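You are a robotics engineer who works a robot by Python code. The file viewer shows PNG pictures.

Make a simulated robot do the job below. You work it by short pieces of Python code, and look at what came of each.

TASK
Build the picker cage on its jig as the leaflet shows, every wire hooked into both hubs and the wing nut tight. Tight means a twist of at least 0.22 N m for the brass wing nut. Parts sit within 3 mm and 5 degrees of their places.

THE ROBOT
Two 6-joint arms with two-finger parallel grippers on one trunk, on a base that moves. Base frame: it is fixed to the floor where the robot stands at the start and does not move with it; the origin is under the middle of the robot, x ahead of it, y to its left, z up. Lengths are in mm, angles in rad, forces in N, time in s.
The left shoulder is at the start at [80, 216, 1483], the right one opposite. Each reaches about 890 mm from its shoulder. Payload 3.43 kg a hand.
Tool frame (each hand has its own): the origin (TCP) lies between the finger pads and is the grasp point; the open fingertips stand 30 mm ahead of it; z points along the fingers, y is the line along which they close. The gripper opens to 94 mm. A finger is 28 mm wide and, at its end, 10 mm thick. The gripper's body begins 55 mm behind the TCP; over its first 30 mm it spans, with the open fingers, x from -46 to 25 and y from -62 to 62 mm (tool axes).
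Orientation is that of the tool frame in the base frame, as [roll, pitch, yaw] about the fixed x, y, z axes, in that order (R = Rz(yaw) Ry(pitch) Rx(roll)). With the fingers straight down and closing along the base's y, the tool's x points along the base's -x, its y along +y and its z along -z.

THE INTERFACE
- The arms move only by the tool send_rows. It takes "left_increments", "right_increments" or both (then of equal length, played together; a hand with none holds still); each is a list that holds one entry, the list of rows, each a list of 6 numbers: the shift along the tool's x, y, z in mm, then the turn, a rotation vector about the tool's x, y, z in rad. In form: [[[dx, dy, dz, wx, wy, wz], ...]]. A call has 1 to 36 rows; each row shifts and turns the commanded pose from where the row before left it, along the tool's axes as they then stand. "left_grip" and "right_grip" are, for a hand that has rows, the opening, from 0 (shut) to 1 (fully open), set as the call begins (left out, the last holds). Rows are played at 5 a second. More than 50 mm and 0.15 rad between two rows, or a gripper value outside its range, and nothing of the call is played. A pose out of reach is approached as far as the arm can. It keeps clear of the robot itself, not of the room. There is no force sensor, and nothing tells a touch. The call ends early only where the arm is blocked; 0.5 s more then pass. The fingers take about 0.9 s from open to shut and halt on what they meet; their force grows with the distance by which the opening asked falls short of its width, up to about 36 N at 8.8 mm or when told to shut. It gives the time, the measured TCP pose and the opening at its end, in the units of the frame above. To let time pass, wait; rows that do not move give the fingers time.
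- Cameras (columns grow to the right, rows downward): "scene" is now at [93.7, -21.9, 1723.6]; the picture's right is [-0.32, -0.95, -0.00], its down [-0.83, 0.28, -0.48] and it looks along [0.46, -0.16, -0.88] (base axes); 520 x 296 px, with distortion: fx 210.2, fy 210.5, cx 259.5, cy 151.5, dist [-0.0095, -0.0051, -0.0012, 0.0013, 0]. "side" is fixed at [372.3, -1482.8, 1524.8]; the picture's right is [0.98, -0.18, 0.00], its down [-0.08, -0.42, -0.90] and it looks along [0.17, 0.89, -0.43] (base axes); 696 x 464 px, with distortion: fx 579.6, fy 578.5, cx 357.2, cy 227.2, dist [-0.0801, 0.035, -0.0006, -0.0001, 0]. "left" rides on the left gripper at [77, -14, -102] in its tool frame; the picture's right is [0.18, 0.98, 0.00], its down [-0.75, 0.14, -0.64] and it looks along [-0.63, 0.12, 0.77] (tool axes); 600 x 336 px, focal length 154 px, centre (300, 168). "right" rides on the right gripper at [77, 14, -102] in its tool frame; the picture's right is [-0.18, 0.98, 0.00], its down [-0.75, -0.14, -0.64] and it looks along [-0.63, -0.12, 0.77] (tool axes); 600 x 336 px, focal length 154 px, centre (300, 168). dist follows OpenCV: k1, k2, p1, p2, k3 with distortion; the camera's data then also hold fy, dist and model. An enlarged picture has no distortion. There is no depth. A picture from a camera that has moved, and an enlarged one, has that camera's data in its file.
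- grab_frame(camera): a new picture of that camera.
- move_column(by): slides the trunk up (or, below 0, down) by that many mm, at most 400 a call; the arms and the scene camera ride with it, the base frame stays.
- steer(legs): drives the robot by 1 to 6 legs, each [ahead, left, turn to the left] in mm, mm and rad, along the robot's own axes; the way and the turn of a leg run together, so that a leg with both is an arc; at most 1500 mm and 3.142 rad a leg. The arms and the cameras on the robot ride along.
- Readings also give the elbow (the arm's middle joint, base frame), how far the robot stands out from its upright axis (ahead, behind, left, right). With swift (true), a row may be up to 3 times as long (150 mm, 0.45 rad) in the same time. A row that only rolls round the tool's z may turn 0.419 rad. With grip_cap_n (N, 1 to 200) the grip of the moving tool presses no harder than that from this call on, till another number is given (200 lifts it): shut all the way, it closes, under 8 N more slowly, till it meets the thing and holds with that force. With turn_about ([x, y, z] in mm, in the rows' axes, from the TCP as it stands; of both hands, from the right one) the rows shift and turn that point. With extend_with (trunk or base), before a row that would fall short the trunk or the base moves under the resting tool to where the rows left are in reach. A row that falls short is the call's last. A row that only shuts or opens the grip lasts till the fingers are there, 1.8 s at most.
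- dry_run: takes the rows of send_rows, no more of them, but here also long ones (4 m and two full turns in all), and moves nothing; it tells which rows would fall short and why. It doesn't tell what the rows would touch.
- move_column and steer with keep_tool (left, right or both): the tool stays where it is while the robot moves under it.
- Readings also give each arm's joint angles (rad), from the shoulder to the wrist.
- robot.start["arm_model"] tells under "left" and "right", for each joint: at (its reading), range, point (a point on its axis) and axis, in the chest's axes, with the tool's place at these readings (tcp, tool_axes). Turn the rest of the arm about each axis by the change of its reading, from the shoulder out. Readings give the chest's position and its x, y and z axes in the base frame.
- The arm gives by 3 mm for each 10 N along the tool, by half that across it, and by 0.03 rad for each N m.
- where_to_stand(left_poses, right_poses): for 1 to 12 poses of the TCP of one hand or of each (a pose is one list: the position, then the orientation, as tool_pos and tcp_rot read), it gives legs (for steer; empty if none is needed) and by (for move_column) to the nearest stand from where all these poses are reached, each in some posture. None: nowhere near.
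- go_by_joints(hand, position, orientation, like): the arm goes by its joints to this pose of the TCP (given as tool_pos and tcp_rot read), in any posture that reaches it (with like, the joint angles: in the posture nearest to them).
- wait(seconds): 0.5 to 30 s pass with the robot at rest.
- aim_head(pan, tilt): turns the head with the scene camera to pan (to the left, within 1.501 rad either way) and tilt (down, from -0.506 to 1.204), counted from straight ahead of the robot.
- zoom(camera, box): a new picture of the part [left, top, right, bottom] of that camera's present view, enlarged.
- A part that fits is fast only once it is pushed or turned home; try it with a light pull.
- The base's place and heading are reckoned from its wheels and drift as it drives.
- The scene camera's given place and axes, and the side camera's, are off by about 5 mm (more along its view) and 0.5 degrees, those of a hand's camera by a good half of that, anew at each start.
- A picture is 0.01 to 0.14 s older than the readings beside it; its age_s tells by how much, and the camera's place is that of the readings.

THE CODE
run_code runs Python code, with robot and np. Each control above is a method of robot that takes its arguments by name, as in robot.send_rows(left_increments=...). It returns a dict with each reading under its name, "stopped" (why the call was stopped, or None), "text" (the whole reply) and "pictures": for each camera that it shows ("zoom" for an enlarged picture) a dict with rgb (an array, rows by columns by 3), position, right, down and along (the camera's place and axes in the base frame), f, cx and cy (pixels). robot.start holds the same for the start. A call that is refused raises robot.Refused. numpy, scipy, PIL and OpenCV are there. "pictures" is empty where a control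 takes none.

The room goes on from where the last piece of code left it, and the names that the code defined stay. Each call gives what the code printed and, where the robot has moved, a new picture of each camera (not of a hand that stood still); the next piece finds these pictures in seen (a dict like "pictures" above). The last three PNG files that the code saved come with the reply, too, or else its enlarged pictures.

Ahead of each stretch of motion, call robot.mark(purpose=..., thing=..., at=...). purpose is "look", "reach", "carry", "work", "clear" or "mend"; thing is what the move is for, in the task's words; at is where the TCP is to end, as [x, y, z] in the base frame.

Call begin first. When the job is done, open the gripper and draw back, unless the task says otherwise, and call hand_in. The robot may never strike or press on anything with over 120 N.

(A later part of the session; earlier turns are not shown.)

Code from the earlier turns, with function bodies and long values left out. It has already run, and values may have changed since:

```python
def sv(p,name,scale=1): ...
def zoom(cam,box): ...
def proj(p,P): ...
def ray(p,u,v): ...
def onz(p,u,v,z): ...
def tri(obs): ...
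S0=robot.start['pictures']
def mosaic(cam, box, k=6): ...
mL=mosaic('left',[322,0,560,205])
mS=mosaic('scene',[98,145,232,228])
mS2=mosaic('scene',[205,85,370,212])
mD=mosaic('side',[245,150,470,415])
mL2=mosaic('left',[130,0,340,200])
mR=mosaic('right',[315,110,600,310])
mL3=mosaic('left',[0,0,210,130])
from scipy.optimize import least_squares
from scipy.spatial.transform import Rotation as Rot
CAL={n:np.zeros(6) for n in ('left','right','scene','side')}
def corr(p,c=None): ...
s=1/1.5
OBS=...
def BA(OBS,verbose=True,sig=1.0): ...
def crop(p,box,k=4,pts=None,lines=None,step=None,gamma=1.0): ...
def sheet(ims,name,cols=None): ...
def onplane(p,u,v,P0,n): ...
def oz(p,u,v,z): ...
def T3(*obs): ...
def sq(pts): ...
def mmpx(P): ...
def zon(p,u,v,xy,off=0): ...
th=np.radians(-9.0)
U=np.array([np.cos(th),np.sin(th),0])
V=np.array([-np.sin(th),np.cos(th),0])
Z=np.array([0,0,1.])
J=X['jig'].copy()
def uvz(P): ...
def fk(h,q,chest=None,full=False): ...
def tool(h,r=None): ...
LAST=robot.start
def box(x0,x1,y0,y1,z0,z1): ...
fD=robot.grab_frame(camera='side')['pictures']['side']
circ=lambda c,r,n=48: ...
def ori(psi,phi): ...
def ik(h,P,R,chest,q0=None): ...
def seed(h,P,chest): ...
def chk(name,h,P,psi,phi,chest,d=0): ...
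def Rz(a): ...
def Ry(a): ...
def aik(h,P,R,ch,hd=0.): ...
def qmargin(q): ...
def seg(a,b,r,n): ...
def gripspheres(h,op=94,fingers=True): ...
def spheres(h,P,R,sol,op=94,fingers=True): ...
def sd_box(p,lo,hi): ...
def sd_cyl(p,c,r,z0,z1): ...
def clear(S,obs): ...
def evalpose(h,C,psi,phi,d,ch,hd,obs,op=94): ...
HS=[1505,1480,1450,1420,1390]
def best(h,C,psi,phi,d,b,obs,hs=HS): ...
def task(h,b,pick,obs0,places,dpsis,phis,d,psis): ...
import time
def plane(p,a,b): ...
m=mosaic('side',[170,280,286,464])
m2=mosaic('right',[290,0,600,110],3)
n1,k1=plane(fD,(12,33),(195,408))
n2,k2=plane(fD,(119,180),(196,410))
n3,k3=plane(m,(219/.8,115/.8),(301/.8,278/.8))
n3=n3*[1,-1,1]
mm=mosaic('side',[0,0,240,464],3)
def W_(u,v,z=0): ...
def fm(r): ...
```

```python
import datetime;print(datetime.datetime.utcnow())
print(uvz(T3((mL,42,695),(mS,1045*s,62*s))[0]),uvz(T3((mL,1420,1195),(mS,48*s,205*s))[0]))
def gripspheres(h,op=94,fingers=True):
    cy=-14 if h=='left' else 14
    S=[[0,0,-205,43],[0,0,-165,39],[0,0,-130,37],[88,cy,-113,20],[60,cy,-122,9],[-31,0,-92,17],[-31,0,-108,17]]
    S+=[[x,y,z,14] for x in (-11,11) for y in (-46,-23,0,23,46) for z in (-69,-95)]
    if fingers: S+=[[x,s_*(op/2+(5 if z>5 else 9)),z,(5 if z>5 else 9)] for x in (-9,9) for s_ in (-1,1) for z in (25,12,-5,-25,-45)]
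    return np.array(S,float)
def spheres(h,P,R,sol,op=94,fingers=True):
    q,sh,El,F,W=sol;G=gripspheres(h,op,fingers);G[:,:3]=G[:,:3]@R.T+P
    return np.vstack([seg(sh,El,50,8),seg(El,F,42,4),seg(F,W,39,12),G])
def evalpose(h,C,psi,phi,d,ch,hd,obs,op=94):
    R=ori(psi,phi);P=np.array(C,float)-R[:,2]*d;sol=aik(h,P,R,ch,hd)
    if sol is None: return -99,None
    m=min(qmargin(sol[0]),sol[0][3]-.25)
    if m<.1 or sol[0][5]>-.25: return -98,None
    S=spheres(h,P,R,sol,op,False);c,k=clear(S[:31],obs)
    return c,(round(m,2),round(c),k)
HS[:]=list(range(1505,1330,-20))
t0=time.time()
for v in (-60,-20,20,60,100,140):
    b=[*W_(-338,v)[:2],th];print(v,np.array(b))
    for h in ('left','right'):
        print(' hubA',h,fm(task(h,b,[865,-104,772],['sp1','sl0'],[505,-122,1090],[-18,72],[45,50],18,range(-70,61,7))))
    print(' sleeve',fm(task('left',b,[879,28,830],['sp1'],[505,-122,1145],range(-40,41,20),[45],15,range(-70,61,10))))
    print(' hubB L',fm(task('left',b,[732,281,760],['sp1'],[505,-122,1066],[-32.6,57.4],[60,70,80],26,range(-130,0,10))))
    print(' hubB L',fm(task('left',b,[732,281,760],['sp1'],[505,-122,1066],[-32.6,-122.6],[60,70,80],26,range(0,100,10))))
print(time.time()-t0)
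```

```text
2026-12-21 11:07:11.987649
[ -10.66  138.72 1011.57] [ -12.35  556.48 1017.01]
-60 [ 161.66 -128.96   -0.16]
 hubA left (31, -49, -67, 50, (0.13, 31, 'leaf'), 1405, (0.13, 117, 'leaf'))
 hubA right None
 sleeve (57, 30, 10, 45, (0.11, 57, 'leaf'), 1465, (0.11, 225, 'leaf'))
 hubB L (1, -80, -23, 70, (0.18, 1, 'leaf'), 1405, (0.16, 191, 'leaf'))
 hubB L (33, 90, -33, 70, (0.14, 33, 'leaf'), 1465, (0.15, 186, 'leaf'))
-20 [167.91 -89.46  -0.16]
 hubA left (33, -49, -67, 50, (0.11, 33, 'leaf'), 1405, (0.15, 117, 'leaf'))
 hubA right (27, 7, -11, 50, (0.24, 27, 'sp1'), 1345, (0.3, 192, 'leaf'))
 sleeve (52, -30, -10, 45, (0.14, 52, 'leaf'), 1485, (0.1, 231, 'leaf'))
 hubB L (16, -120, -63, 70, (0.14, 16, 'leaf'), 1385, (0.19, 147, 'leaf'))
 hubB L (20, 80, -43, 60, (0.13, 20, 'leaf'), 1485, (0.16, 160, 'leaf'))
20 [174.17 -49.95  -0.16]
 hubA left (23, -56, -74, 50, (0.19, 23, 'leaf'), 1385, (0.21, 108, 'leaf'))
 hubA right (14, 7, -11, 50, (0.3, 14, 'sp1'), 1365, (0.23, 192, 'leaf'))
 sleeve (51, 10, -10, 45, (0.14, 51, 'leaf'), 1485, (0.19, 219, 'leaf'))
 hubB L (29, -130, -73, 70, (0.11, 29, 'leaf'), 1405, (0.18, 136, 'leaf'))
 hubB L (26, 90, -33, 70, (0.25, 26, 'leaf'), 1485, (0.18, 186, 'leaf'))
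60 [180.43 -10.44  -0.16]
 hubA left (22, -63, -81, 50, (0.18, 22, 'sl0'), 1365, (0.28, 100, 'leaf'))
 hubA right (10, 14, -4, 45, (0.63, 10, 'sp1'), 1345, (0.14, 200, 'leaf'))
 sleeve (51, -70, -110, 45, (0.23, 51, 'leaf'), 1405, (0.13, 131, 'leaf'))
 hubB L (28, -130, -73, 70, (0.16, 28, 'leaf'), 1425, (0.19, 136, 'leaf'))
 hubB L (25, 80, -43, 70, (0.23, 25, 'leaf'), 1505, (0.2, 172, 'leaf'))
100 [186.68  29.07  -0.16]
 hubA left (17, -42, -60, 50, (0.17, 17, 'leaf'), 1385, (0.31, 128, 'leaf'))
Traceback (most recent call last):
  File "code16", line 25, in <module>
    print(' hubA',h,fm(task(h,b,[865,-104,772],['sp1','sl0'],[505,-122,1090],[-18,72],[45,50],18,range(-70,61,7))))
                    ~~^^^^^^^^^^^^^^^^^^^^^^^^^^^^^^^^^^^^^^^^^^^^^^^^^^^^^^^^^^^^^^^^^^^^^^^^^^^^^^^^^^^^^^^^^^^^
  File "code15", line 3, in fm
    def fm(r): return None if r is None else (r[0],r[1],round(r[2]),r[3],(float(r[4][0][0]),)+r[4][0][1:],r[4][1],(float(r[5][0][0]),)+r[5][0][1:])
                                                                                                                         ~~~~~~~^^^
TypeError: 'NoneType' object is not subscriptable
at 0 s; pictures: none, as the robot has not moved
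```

```python
def Rx(a): c,s_=np.cos(a),np.sin(a);return np.array([[1,0,0],[0,c,-s_],[0,s_,c]])
def PR(w): return np.array(w[:3],float),Rz(np.radians(w[3]))@Rx(np.radians(w[5]))@ori(0,w[4])
def WP(P,psi,phi,rho=0.,d=0.):
    w=np.array([*P,psi,phi,rho],float);w[:3]-=PR(w)[1][:,2]*d;return w
CMD={'left':WP([532.0,-11.8,1076.6],0,90),'right':WP([259.3,-696.9,1028.6],0,90)}
def path(w0,wps,v=38,om=7.0,blend=40,acc=3,end=None,omz=None):
    W=[np.array(w0,float)]+[np.array(w,float) for w in wps]
    def tl(a,b):
        d=b-a
        rot=np.linalg.norm(d[3:])/om if omz is None else max(abs(d[3])/omz,np.linalg.norm(d[4:])/om)
        return max(np.linalg.norm(d[:3])/v,rot,1e-6)
    D=[W[0]]
    for i in range(1,len(W)-1):
        a,b,c=W[i-1:i+2];bl=blend[i-1] if hasattr(blend,'__len__') else blend
        fa=min(.5 if i>1 else .9,bl/max(np.linalg.norm((b-a)[:3]),1e-6));fc=min(.5 if i<len(W)-2 else .9,bl/max(np.linalg.norm((c-b)[:3]),1e-6))
        p0=b+(a-b)*fa;p2=b+(c-b)*fc
        D+=[(1-t)**2*p0+2*t*(1-t)*b+t*t*p2 for t in np.linspace(0,1,12)]
    D.append(W[-1]);D=np.array(D);S=np.r_[0,np.cumsum([tl(D[i],D[i+1]) for i in range(len(D)-1)])]
    end=acc if end is None else end
    for n in range(1,400):
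        k=np.arange(n);sp=np.minimum(1,np.minimum((k+1)/(acc+1e-9) if acc else 1,(n-k)/(end+1e-9) if end else 1))*np.ones(n)
        if sp.sum()>=S[-1]-1e-9: break
    t=np.cumsum(sp)/sp.sum()*S[-1]
    return np.array([np.interp(t,S,D[:,j]) for j in range(6)]).T
def rows_of(w0,Ws):
    out=[];P,R=PR(w0)
    for w in Ws:
        P2,R2=PR(w);out.append([float(x) for x in np.r_[R.T@(P2-P),Rot.from_matrix(R.T@R2).as_rotvec()]]);P,R=P2,R2
    return out
BASE=[0,0,0.]
def check(h,Ws,obs,op=94,chz=None,fingers=True,show=False,base=None):
    base=base or BASE;ch=[base[0],base[1],chz or LAST['chest position'][2]];o=[];qs=[]
    for i,w in enumerate(Ws):
        P,R=PR(w);sol=aik(h,P,R,ch,base[2])
        if sol is None: print('row',i,'out of reach',w);continue
        c,k=clear(spheres(h,P,R,sol,op,fingers),obs);o.append((c,k,i,qmargin(sol[0])));qs.append(sol[0])
        if show: print(i,w,sol[0],round(c),k)
    a=min(o);b=min(o,key=lambda r:r[3]);qs=np.array(qs)
    print(h,len(Ws),'rows; clearance %.0f to %s at row %d; joint margin %.2f at row %d; max dq %.2f'%(a[0],a[1],a[2],b[3],b[2],np.abs(np.diff(qs,axis=0)).max() if len(qs)>1 else 0),'end q',qs[-1])
LOG=[]
def err(h,r=None):
    P,R=tool(h,r);Pc,Rc=PR(CMD[h]);return P-Pc,np.degrees(Rot.from_matrix(R@Rc.T).as_rotvec())
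def go(left=None,right=None,lg=None,rg=None,quiet=False,**kw):
    global LAST
    Ws={h:np.atleast_2d(w) for h,w in (('left',left),('right',right)) if w is not None};n=max(len(w) for w in Ws.values())
    for h in Ws: Ws[h]=np.vstack([Ws[h]]+[Ws[h][-1:]]*(n-len(Ws[h])))
    for i in range(0,n,36):
        a=dict(kw)
        for h in Ws: a[h+'_increments']=[rows_of(CMD[h],Ws[h][i:i+36])]
        if lg is not None: a['left_grip']=lg/94.
        if rg is not None: a['right_grip']=rg/94.
        r=robot.send_rows(**a);LAST=r
        for h in Ws: CMD[h]=Ws[h][i:i+36][-1].copy();LOG.append((r['time'],h,CMD[h].copy(),*err(h),r[h+'_grip_width']))
        if r['stopped']: print('STOPPED',r['text']);raise RuntimeError(r['stopped'])
    if not quiet:
        for h in Ws: e=err(h);print(h,'t',r['time'],'cmd',CMD[h],'err',e[0],e[1],'grip',r[h+'_grip_width'],'q',np.array(r[h+'_joint angles']),'chest',r['chest position'])
    return r
def mark(purpose,thing,w): robot.mark(purpose=purpose,thing=thing,at=[float(x) for x in w[:3]])
def snap(cam,box,k=6):
    m=mosaic(cam,box,k);m['cam']=cam
    if cam in CMD: m['cmd']=CMD[cam].copy();m['read']=tool(cam)
    return m
def frame(cam):
    m=robot.grab_frame(camera=cam)['pictures'][cam];m['cam']=cam;return m
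SZ={'left':(600,336),'right':(600,336),'scene':(520,296),'side':(696,464)}
def look(cam,pts,pad=12,k=6):
    f=frame(cam);q=proj(corr(f),pts);w,h=SZ[cam]
    return snap(cam,[max(0,q[:,0].min()-pad),max(0,q[:,1].min()-pad),min(w,q[:,0].max()+pad),min(h,q[:,1].max()+pad)],k)
def view(p,k=1,**kw): return crop(p,[0,0,p['rgb'].shape[1],p['rgb'].shape[0]],k,**kw)
def around(p,pts,pad=20,k=4,**kw):
    q=proj(corr(p),pts);return crop(p,[q[:,0].min()-pad,q[:,1].min()-pad,q[:,0].max()+pad,q[:,1].max()+pad],k,**kw)
SP=np.array([718.9,-177.4,0])
g=WP(SP+[0,0,885],-9,45,d=15);pre=WP(SP+[0,0,885],-9,45,d=85)
Ws=path(CMD['right'],[WP([440,-400,1050],-4,65),WP([590,-185,1010],-9,47),pre],blend=[120,50])
check('right',Ws,['sp0'],op=94,show=True)
print(robot.dry_run(right_increments=[rows_of(CMD['right'],Ws)])['text'])
# fingers in both hand cameras
fR=snap('right',[170,115,435,260]);fL=snap('left',[160,110,440,250]);view(fR).save('a.png');view(fL).save('b.png')
```

```text
0 [ 265.7  -686.38 1029.36   -0.14   89.11    0.  ] [ 1.2   0.45  0.    1.43  0.02 -1.88 -1.19] 193 rack
1 [ 278.5  -665.35 1030.87   -0.43   87.34    0.  ] [ 1.17  0.4   0.    1.51  0.04 -1.9  -1.15] 181 rack
2 [ 297.7  -633.81 1033.15   -0.85   84.69    0.  ] [ 1.13  0.34  0.    1.62  0.09 -1.91 -1.08] 166 rack
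3 [ 316.9  -602.26 1035.42   -1.28   82.03    0.  ] [ 1.07  0.27  0.    1.72  0.13 -1.92 -1.  ] 149 rack
4 [ 336.1  -570.72 1037.7    -1.7    79.37    0.  ] [ 1.02  0.21  0.    1.8   0.16 -1.91 -0.93] 130 rack
5 [ 355.3  -539.17 1039.97   -2.13   76.72    0.  ] [ 0.95  0.16  0.    1.88  0.19 -1.89 -0.84] 119 rack
6 [ 374.5  -507.62 1042.24   -2.55   74.06    0.  ] [ 0.88  0.11  0.    1.94  0.21 -1.85 -0.76] 109 rack
7 [ 393.83 -476.13 1044.05   -2.99   71.41    0.  ] [ 0.8   0.06  0.    1.99  0.23 -1.81 -0.67] 100 rack
8 [ 413.45 -444.77 1044.74   -3.47   68.77    0.  ] [ 0.71  0.02  0.    2.03  0.23 -1.75 -0.58] 92 rack
9 [ 433.39 -413.61 1044.17   -4.     66.16    0.  ] [ 0.62 -0.01  0.    2.06  0.21 -1.68 -0.48] 85 rack
10 [ 453.61 -382.68 1042.36   -4.57   63.56    0.  ] [ 0.51 -0.04  0.    2.07  0.19 -1.6  -0.39] 76 rack
11 [ 474.07 -352.01 1039.36   -5.18   60.99    0.  ] [ 0.41 -0.05  0.    2.06  0.15 -1.52 -0.29] 65 rack
12 [ 494.77 -321.63 1035.16   -5.83   58.44    0.  ] [ 0.3  -0.06  0.    2.03  0.1  -1.44 -0.18] 54 rack
13 [ 515.66 -291.56 1029.83   -6.52   55.92    0.  ] [ 0.19 -0.05  0.    1.99  0.05 -1.35 -0.08] 41 rack
14 [ 536.58 -261.56 1024.24   -7.22   53.41    0.  ] [ 0.09 -0.03  0.    1.94 -0.02 -1.27  0.03] 30 rack
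15 [ 557.51 -231.57 1018.66   -7.92   50.9     0.  ] [-0.01 -0.    0.    1.87 -0.1  -1.19  0.15] 25 rack
16 [ 579.98 -203.55 1010.33   -8.55   48.52    0.  ] [-0.09  0.04  0.    1.78 -0.17 -1.12  0.26] 18 rack
17 [ 606.06 -183.85  993.46   -8.92   46.75    0.  ] [-0.14  0.1   0.    1.65 -0.23 -1.02  0.34] 27 rack
18 [ 632.91 -174.51  969.95   -9.     45.77    0.  ] [-0.15  0.17  0.    1.47 -0.27 -0.91  0.4 ] 33 rack
19 [ 650.66 -170.17  953.39   -9.     45.26    0.  ] [-0.16  0.22  0.    1.34 -0.3  -0.83  0.43] 40 rack
20 [ 659.54 -168.    945.1    -9.     45.      0.  ] [-0.16  0.25  0.    1.28 -0.31 -0.79  0.45] 43 rack
right 21 rows; clearance 18 to rack at row 16; joint margin 0.09 at row 3; max dq 0.17 end q [-0.16  0.25  0.    1.28 -0.31 -0.79  0.45]
every row is in reach
at 0 s; pictures: scene, side, a.png, b.png
```

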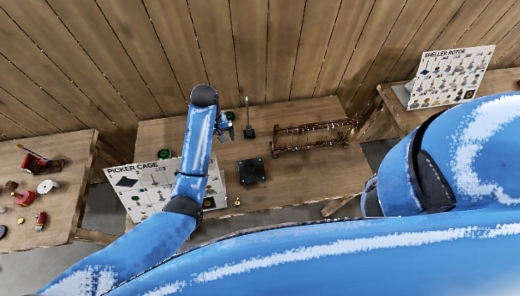

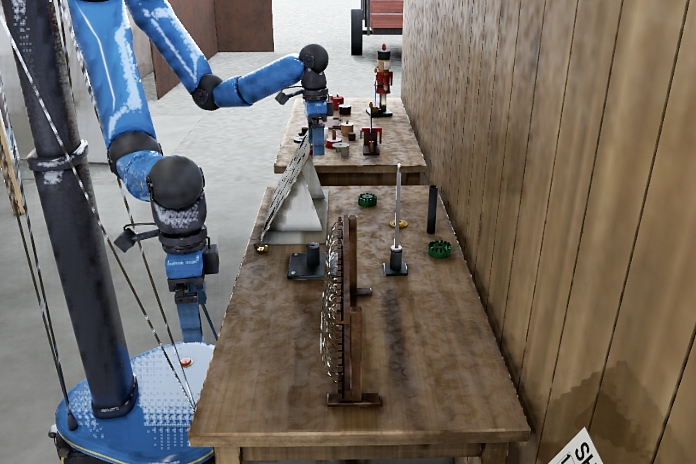

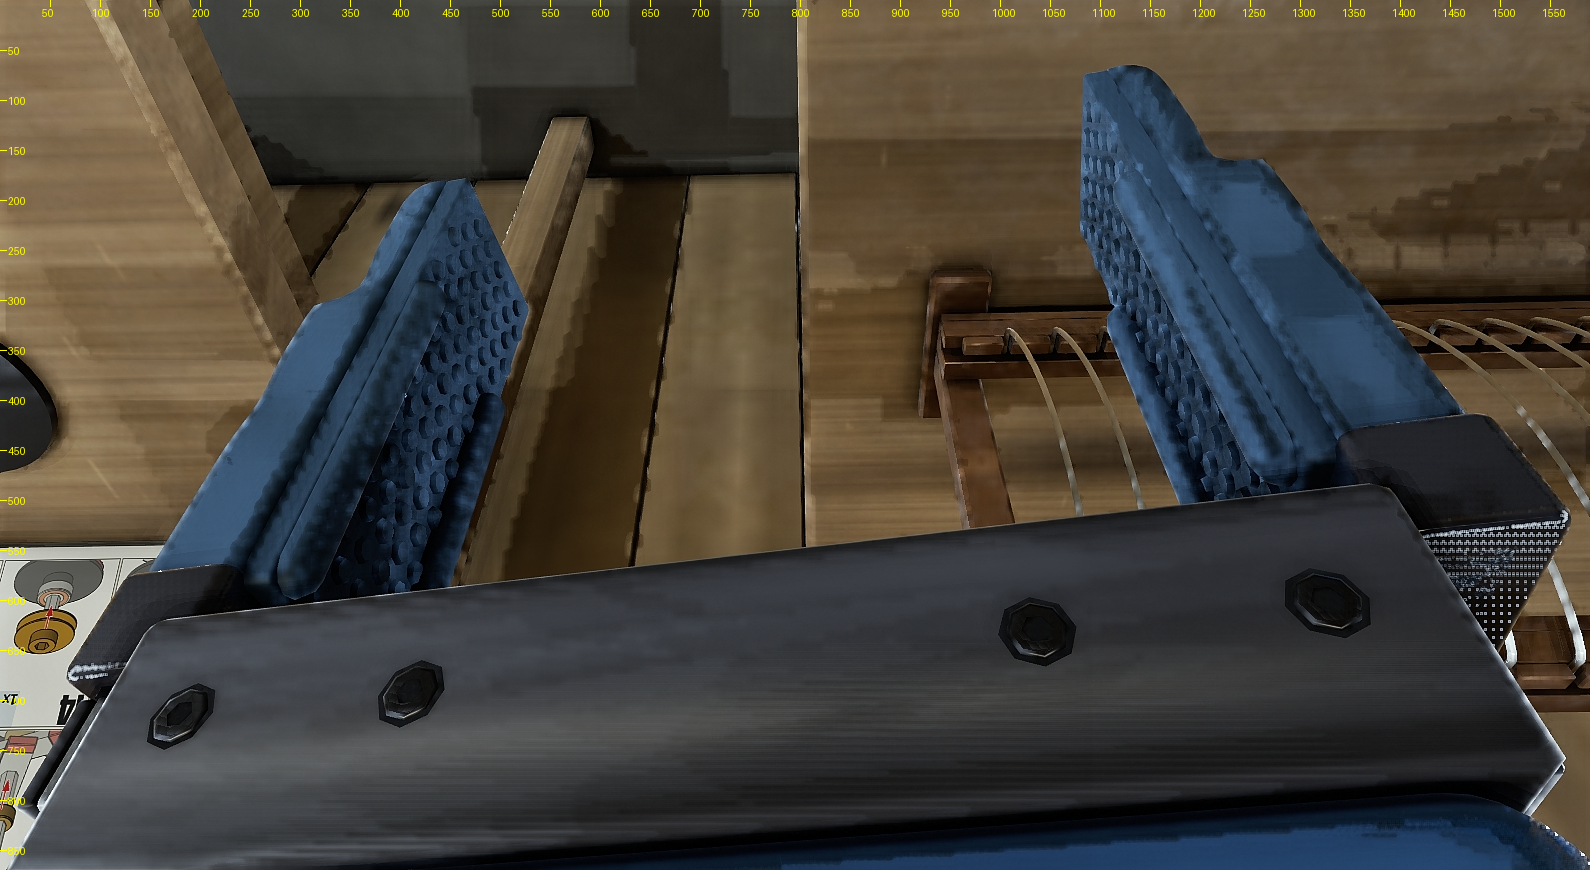

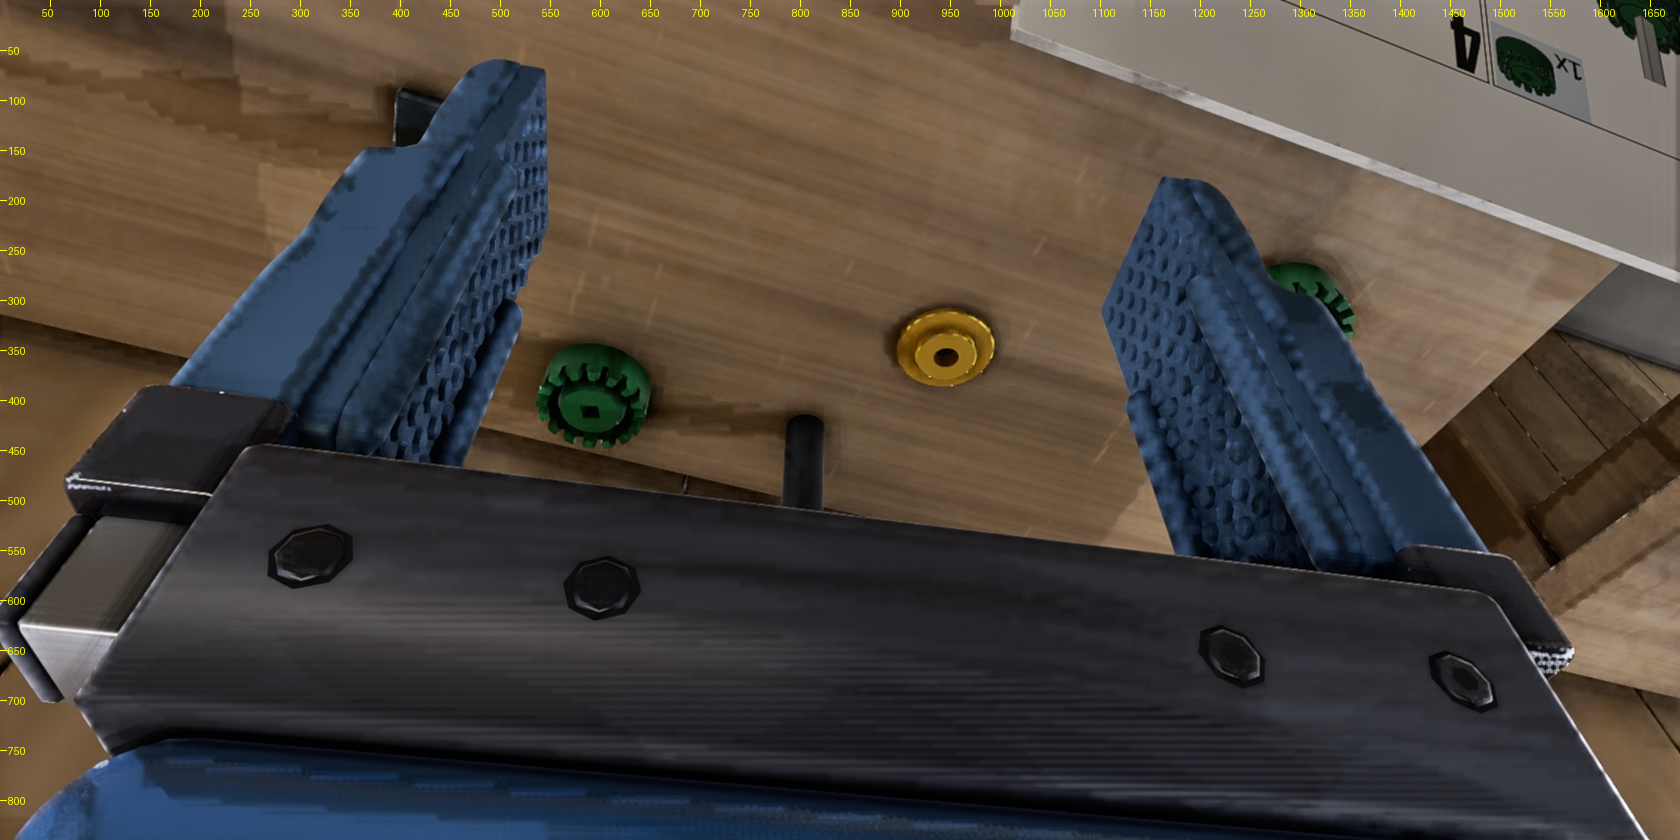

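```python
np.set_printoptions(precision=4,suppress=True)
def camR(p):
    R=np.array([p['right'],p['down'],p['along']],float).T;u,_,vt=np.linalg.svd(R);return u@vt
for h,f in (('left',fL),('right',fR)):
    P,R=tool(h);print(h,R.T@(f['position']-P),(R.T@camR(f)).T, robot.start[h+'_tcp_rot'])
np.set_printoptions(precision=2,suppress=True)
def nominal(h):
    p=np.array([77.,14.5 if h=='right' else -14.5,-102.]);P,R=tool(h,robot.start);return p,R.T@camR(S0[h])
for h in CMD: print(h,[np.array(onplane({**f,'position':nominal(h)[0],'right':nominal(h)[1][:,0],'down':nominal(h)[1][:,1],'along':nominal(h)[1][:,2]},u,v,[0,0,30],[0,0,1])) for f,pts in [((fL if h=='left' else fR),[(545,69),(1164,177),(548,228),(1101,310)] if h=='left' else [(465,179),(1084,73),(527,307),(1081,236)])] for u,v in pts])
sheet([crop(fR,[420,160,550,330],4,gamma=.7),crop(fR,[1050,50,1180,260],4,gamma=.7),crop(fL,[480,50,600,260],4,gamma=.7),crop(fL,[1080,160,1210,330],4,gamma=.7)],'a.png')
```

```text
left [  76.9837  -15.185  -102.5404] [[ 0.1841  0.9829  0.002 ]
 [-0.7549  0.1428 -0.6401]
 [-0.6294  0.1163  0.7683]] [3.141, 0.003, 3.141]
right [  76.908    13.5143 -101.092 ] [[-0.1828  0.9832  0.0005]
 [-0.7544 -0.1399 -0.6414]
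 [-0.6305 -0.1176  0.7672]] [3.141, 0.0, 3.141]
left [array([ 11.83, -48.09,  30.  ]), array([11.69, 49.47, 30.  ]), array([-16.43, -48.07,  30.  ]), array([-15.83,  49.29,  30.  ])]
right [array([ 10.55, -50.13,  30.  ]), array([10.82, 49.34, 30.  ]), array([-17.07, -49.78,  30.  ]), array([-19.55,  49.44,  30.  ])]
at 0 s; pictures: none, as the robot has not moved
```

```python
pre=WP(SP+[0,0,885],-9,45,d=75)
Ws=path(CMD['right'],[WP([440,-400,1055],-4,62),WP([592,-180,1028],-9,46),pre],blend=[120,45])
check('right',Ws,['sp0'],op=50)
mark('reach','spindle',g)
r=go(right=Ws,rg=50)
print(r['text']);print(r['pictures'].keys())
```

```text
right 22 rows; clearance 30 to sp0 at row 21; joint margin 0.09 at row 3; max dq 0.18 end q [-0.15  0.28  0.    1.22 -0.32 -0.76  0.46]
right t 4.9 cmd [ 666.52 -169.1   938.03   -9.     45.      0.  ] err [ 2.38 -0.5  -0.53] [-0.12  0.16  0.05] grip 49.4 q [-0.15  0.28  0.    1.21 -0.32 -0.76  0.46] chest [-0.4, 0.5, 1482.2]
time: 4.9
left_tool_pos: [533.1, -11.4, 1075.2]
left_tcp_rot: [3.141, 0.003, 3.141]
left_grip_width: 93.9
left_joint angles: [-0.468, 0.489, 0.0, 1.522, 0.0, -2.009, 0.466]
left_elbow: [257.4, 126.6, 1179.2]
right_tool_pos: [668.9, -169.6, 937.5]
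right_tcp_rot: [-3.138, 0.783, 2.988]
right_grip_width: 49.4
right_joint angles: [-0.155, 0.283, 0.0, 1.211, -0.321, -0.761, 0.457]
right_elbow: [214.9, -192.6, 1144.1]
right joints allow a turn about the tool's z of: [2.443, -3.491]
trunk travel left (down, up): [-814.0, 26.0]
robot x, y, heading: [-0.3, -2.3, 0.002]
stands out: [703.0, 332.0, 309.0, 305.0]
chest position: [-0.4, 0.5, 1482.2]
chest axes: [[1.0, 0.0, -0.0003], [0.0, 1.0, 0.0001], [0.0003, -0.0001, 1.0]]
head pan, tilt: [-0.328, 1.068]
dict_keys([])
at 5 s; pictures: scene, right, side
```

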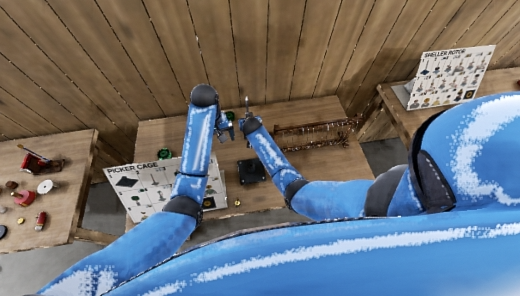

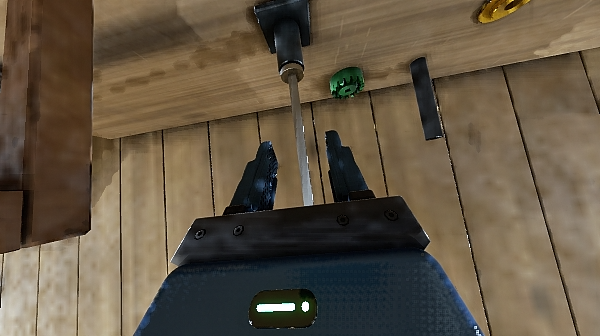

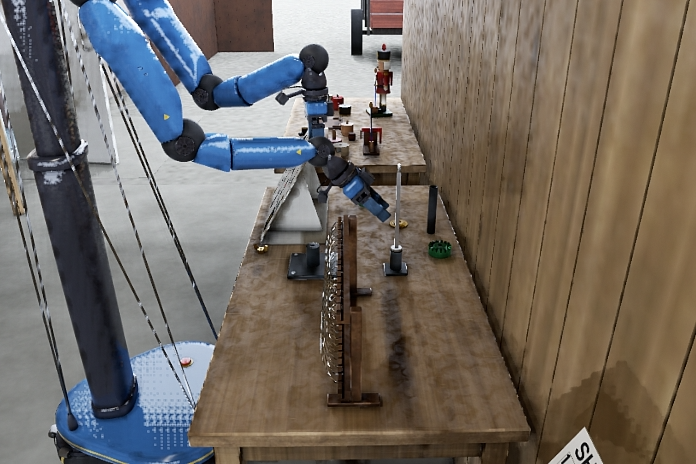

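```python
r1=snap('right',[235,0,545,215]);view(r1,gamma=.7).save('a.png')
P,R=tool('right');print(R.T@(r1['position']-P),r1['position'],P)
d1=snap('side',[300,135,460,285]);view(d1,1.5,gamma=.7).save('b.png')
```

```text
[  77.5    15.03 -102.72] [ 545.4 -134.9  955.6] [ 668.9 -169.6  937.5]
at 5 s; pictures: a.png, b.png
```

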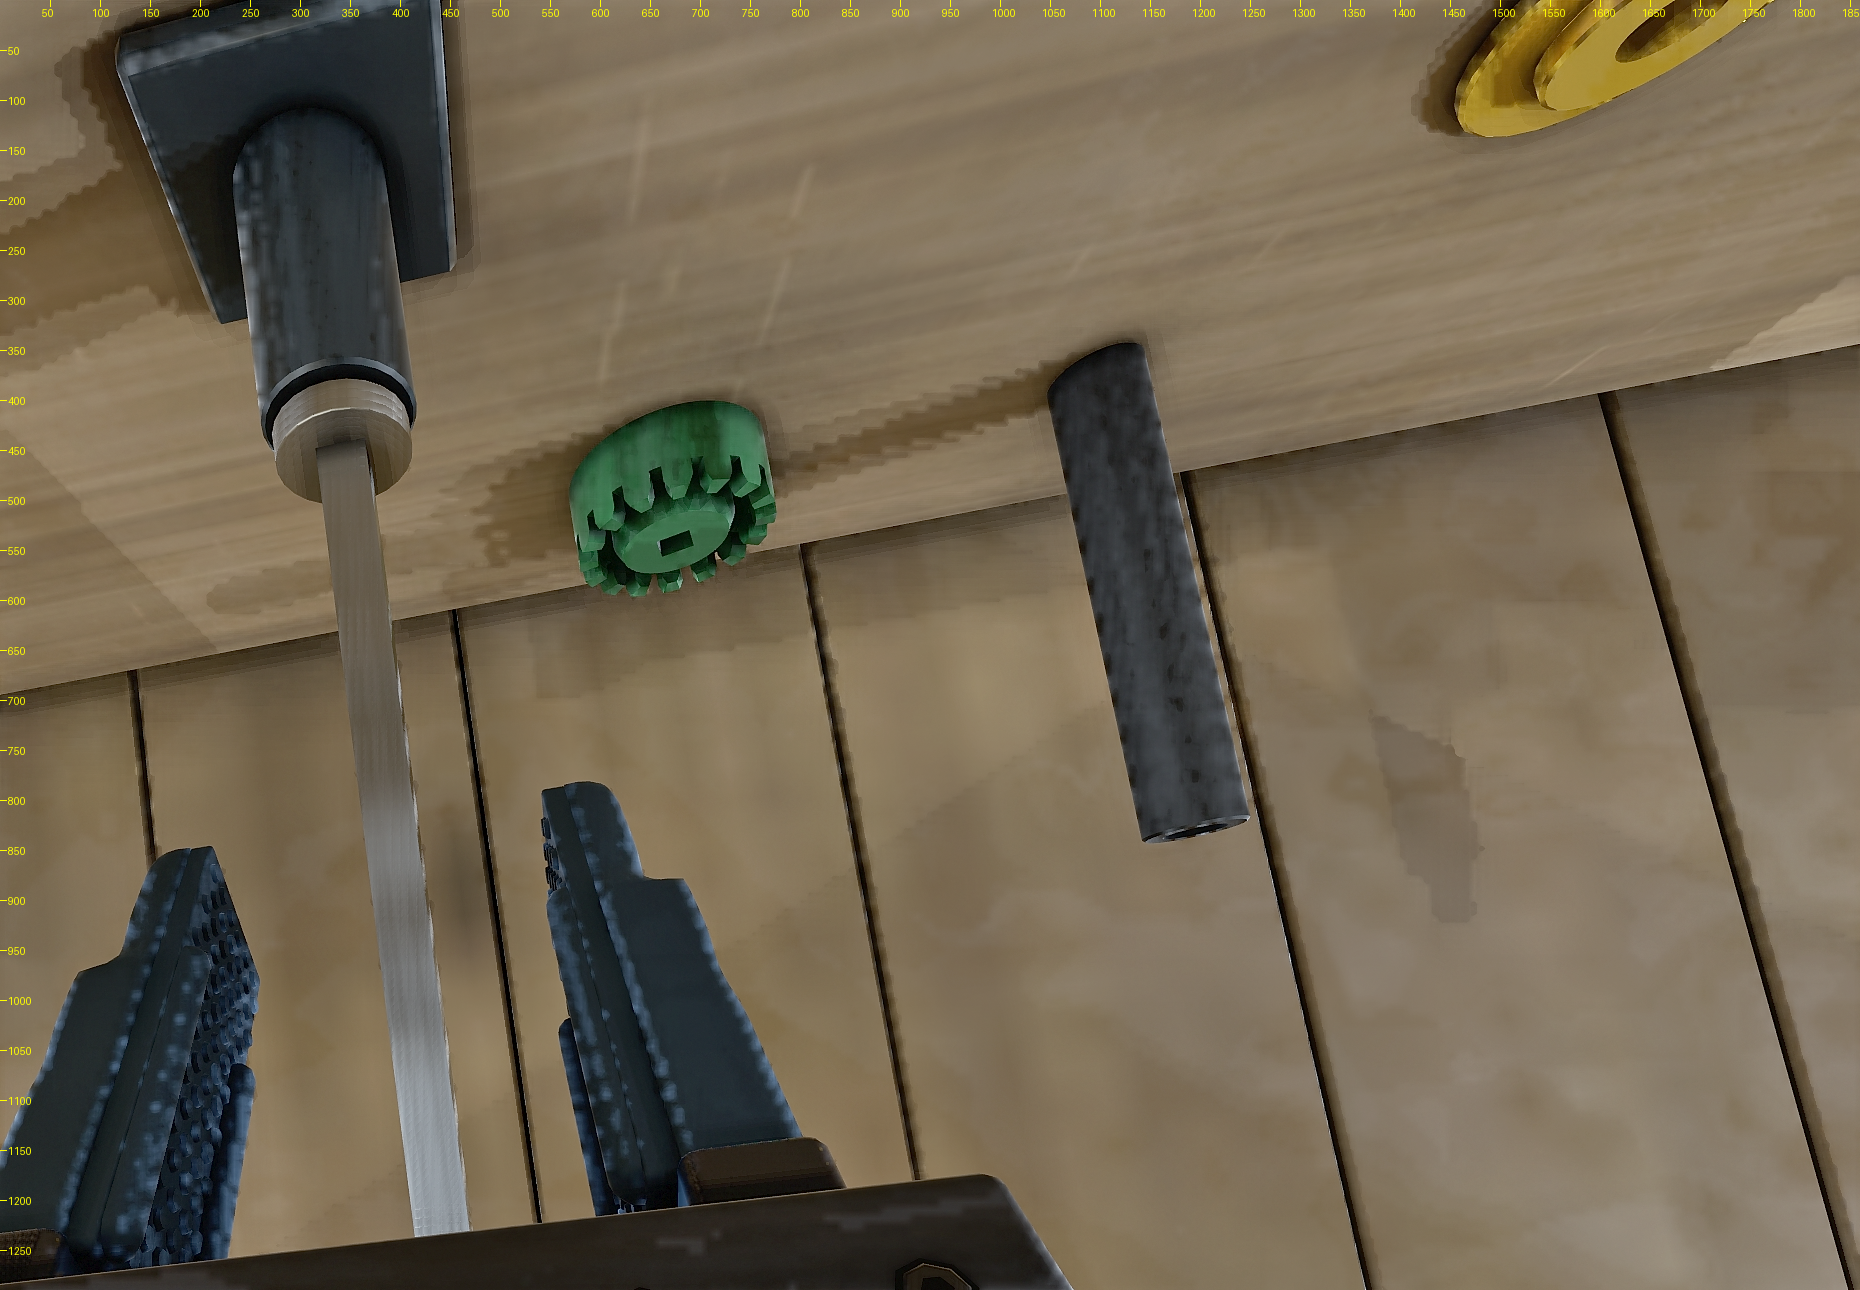

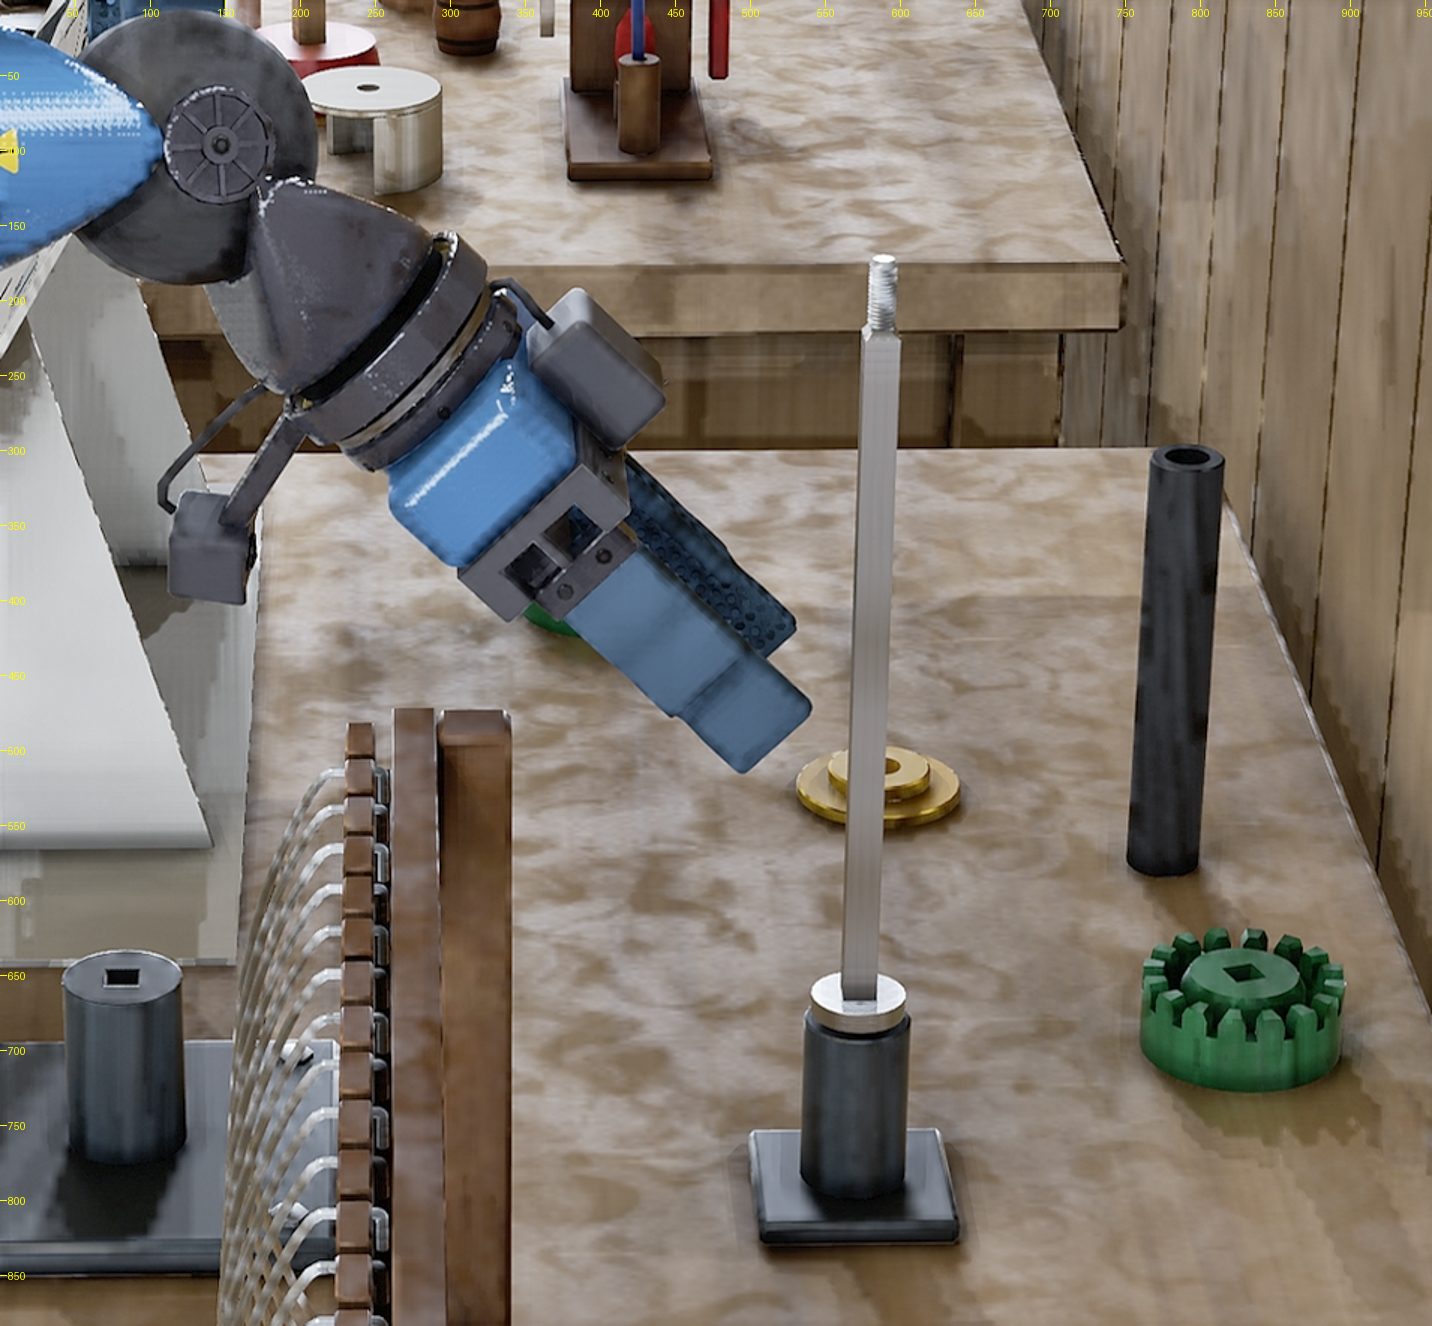

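```python
al=np.radians(10.55);be=np.radians(39.9)
def NOM(h):
    sg=1 if h=='right' else -1;a=al*sg;e=np.array([np.cos(a),np.sin(a),0]);rt=np.array([-np.sin(a),np.cos(a),0]);fw=-e*np.sin(be)+Z*np.cos(be)
    return np.array([77,14.33*sg,-102.]),np.array([rt,np.cross(fw,rt),fw]).T
print(NOM('right')[1].T*100,(tool('right')[1].T@camR(r1)).T*100)
def intool(p):
    q=dict(p);P,R=NOM(p['cam']);q['position']=P;q['right'],q['down'],q['along']=R.T;return q
fRt,fLt,r1t=intool(fR),intool(fL),intool(r1)
# tool-frame features: (name, sign, half-opening or None, picture, u, v)
TF=[('pn',-1,47,fRt,465,179),('pn',1,47,fRt,1084,73),('pf',-1,47,fRt,527,307),('pf',1,47,fRt,1081,236),
('s1',-1,0,fRt,181,716),('s1',1,0,fRt,1327,603),('s2',-1,0,fRt,411,693),('s2',1,0,fRt,1037,632),('br',-1,47,fRt,68,675),('br',1,47,fRt,1570,515),
('pn',-1,47,fLt,545,69),('pn',1,47,fLt,1164,177),('pf',-1,47,fLt,548,228),('pf',1,47,fLt,1101,310),
('s1',-1,0,fLt,310,556),('s1',1,0,fLt,1463,681),('s2',-1,0,fLt,602,588),('s2',1,0,fLt,1232,656),('br',-1,47,fLt,65,480),('br',1,47,fLt,1574,652),
('pn',-1,24.8,r1t,212,847),('pn',1,24.8,r1t,542,790),('pf',-1,24.8,r1t,259,977)]
FE={'pn':[13.5,0,28],'pf':[-13.5,0,28],'s1':[24,40,-64],'s2':[24,22,-64],'br':[17,20,-50]}
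def BA2(OBS,verbose=True,sig=1.0,pn=(.5,.0015)):
    names=list(OBS);cams=list(CAL);fn=list(FE)
    key=lambda p:(p['cam'],)+tuple(np.round(p['position'],1))
    shots=sorted({key(p) for n in names for p,_,_ in OBS[n] if p['cam']!='side'})
    X0=np.array([tri([(corr(p),u,v) for p,u,v in OBS[n]])[0] for n in names])
    pri={'left':[2,2,3,.004,.004,.004],'right':[2,2,3,.004,.004,.004],'scene':[4,4,7,.007,.007,.007],'side':[4,4,7,.007,.007,.007]}
    n1=24+6*len(shots);n2=n1+3*len(fn)
    def un(x): return {n:x[6*i:6*i+6] for i,n in enumerate(cams)},dict(zip(shots,x[24:n1].reshape(-1,6))),dict(zip(fn,x[n1:n2].reshape(-1,3))),dict(zip(names,x[n2:].reshape(-1,3)))
    def res(x,show=False):
        c,sh,F,X=un(x);r=[];cache={}
        for n in names:
            o=[]
            for p,u,v in OBS[n]:
                if id(p) not in cache: cache[id(p)]=corr(p,c[p['cam']]+(sh[key(p)] if p['cam']!='side' else 0))
                o+=list((proj(cache[id(p)],X[n])[0]-[u,v])/sig)
            r+=o
            if show: print(n,X[n],np.round(o,1))
        o=[]
        for n,sg,ho,p,u,v in TF:
            if id(p) not in cache: cache[id(p)]=corr(p,c[p['cam']])
            o+=list((proj(cache[id(p)],[F[n][0],sg*(ho+F[n][1]),F[n][2]])[0]-[u,v])/2)
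        r+=o
        if show: print('TF',np.round(o,1))
        for n in cams: r+=list(c[n]/pri[n])
        for k in shots: r+=list(sh[k]/([pn[0]]*3+[pn[1]]*3))
        r+=[(F['pn'][0]+F['pf'][0])/.2,(F['pn'][2]-F['pf'][2])/.2,(F['pn'][1]-F['pf'][1])/.2,(F['pn'][1]-.3)/.7,(F['s1'][0]-F['s2'][0])/.1,(F['s1'][2]-F['s2'][2])/.1,(F['s1'][0]-24)/3,(F['br'][0]-17)/5,(F['pn'][2]-29.5)/1]
        return np.array(r)
    x0=np.r_[np.concatenate([CAL[n] for n in cams]),np.zeros(6*len(shots)),np.ravel([FE[n] for n in fn]),X0.ravel()]
    so=least_squares(res,x0,x_scale=np.r_[[1,1,1,.002,.002,.002]*(4+len(shots)),np.ones(len(x0)-n1)],loss='soft_l1',f_scale=2)
    c,sh,F,X=un(so.x)
    if verbose:
        for n in cams: print(n,c[n][:3],np.degrees(c[n][3:]))
        for k in shots: print(k[0],np.array(k[1:]),sh[k][:3],np.degrees(sh[k][3:]))
        print(F);res(so.x,True)
    return c,X,F,sh
OBS['hubA']=[(mS2,220*s,265*s),(mD,1161.2,559),(mL2,769.7,1071.5),(r1,677,543.5)]
OBS['hubB']=[(mS,394.4,49.4),(mD,734.5,272.8)]
OBS['collar']=[(mD,904.2,572.6),(mS2,262,248.5),(r1,344,455)]
OBS['sleeve']=[(mD,1124,215),(mR,1365,844),(r1,1195,828.5)]
OBS['cap']=[(mD,918,420.5),(mL2,1126,1017),(mR,1333,543)]
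OBS['rk0']=[(mD,596,383),(mL3,686,603),(mR,1328,717)]
OBS['rk1']=[(mD,596,954),(mS2,933,194)]
c,X2,F,sh=BA2(OBS)
sheet([crop(r1,[250,340,440,520],4,gamma=.7),crop(r1,[555,390,790,610],4,gamma=.7),crop(r1,[1120,790,1270,860],5,gamma=.6)],'a.png',2)
```

```text
[[-18.31  98.31   0.  ]
 [-75.42 -14.05 -64.14]
 [-63.06 -11.74  76.72]] [[-18.13  98.34   0.05]
 [-75.46 -13.88 -64.14]
 [-63.07 -11.67  76.72]]
left [-1.74  0.11  1.4 ] [0.03 0.06 0.01]
right [ 0.4  -4.77  0.88] [ 0.06 -0.11 -0.02]
scene [ 2.03  1.79 -5.46] [ 0.    0.08 -0.07]
side [0.26 1.4  1.23] [-0.22 -0.1  -0.31]
left [ 455.6  -26.6 1178. ] [0.12 0.15 0.17] [-0.02  0.04 -0.  ]
right [ 182.7 -683.4 1129.2] [ 0.02  0.01 -0.01] [ 0.   -0.01  0.01]
right [ 545.4 -134.9  955.6] [-0.19  0.05 -0.11] [ 0.01 -0.02 -0.02]
scene [  93.7  -21.9 1723.6] [ 0.03  0.03 -0.03] [ 0.  0. -0.]
{'pn': array([13.58,  0.76, 28.27]), 'pf': array([-13.59,   0.72,  28.27]), 's1': array([ 23.85,  39.48, -65.19]), 's2': array([ 23.84,  21.65, -65.2 ]), 'br': array([ 14.56,  15.82, -54.53])}
jig [ 503.49 -123.34  816.7 ] [ 0.2 -0.   0.7 -1.   0.2 -0.5 -0.3 -0.2]
b_nl [461.99 -66.7  763.7 ] [ 1.4  0.1  0.3  0.4  0.   0.5  0.4 -0.4]
b_nr [ 446.19 -165.29  764.15] [ 0.9  0.2 -0.4  0.1  0.5 -0.2 -0.1  1. ]
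b_fl [560.87 -82.16 763.54] [ 0.4  0.1 -0.   0.3  0.1 -0.2]
b_fr [ 545.16 -180.9   764.28] [ 0.2 -0.5  0.2 -0.3 -0.1  0.2]
sp_top [ 716.99 -177.73 1049.69] [0.3 1.  0.7 0.4 0.2 0.2]
hubA [ 863.5  -104.06  776.37] [-0.9  0.1  0.1 -0.9  0.3  0.2 -0.9 -0.5]
hubB [731.72 281.59 775.47] [-0.  -0.1 -0.   0. ]
cap [795.17  98.92 760.5 ] [ 0.5  1.  -0.2 -0.2  0.8  0.3]
sleeve [877.76  28.49 899.85] [-0.3  0.3 -0.6  0.3  0.4  0.3]
nut [367.97 -10.07 760.59] [ 0.   0.1  0.  -0. ]
TL [560.93 422.78 988.4 ] [-0.   0.1  0.1  0.2]
TR [498.6   25.92 987.71] [-0.2 -0.2 -0.8 -0.3]
R8 [411.73  40.11 833.32] [-0. -0. -0. -0.]
L9 [474.39 435.63 837.43] [-0.  -0.  -0.1 -0.1]
tab_fl [1005.83  398.51  750.93] [-0.1 -0.8 -0.3 -0.4]
leafbase [554.25   8.43 749.73] [-0.5 -0.2 -1.8 -1.  -0.5  0.3]
collar [ 717.23 -177.79  819.54] [-0.2  0.3 -0.  -0.1  0.1  0.1]
rk0 [ 565.2  -259.88  961.33] [-0.8 -0.2 -0.2  0.6 -0.1 -0.6]
rk1 [ 501.4  -659.39  961.38] [ 0.1 -0.   0.1  0.2]
TF [ 0.8 -0.4  0.2  0.7  0.4  1.  -0.3 -4.6  0.1 -0.1  0.2  0.1  0.   0.1
  0.1 -0.1 -0.5 -0.4 -0.4  0.1 -0.2  0.3  0.  -0.4 -0.2 -0.9  0.2  0.4
  0.2  0.1  0.1 -0.   0.2 -0.1  0.  -0.  -0.3  0.1 -0.3  0.1 -0.3 -0.7
 -0.2  0.1  0.2  2. ]
at 5 s; pictures: a.png
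```

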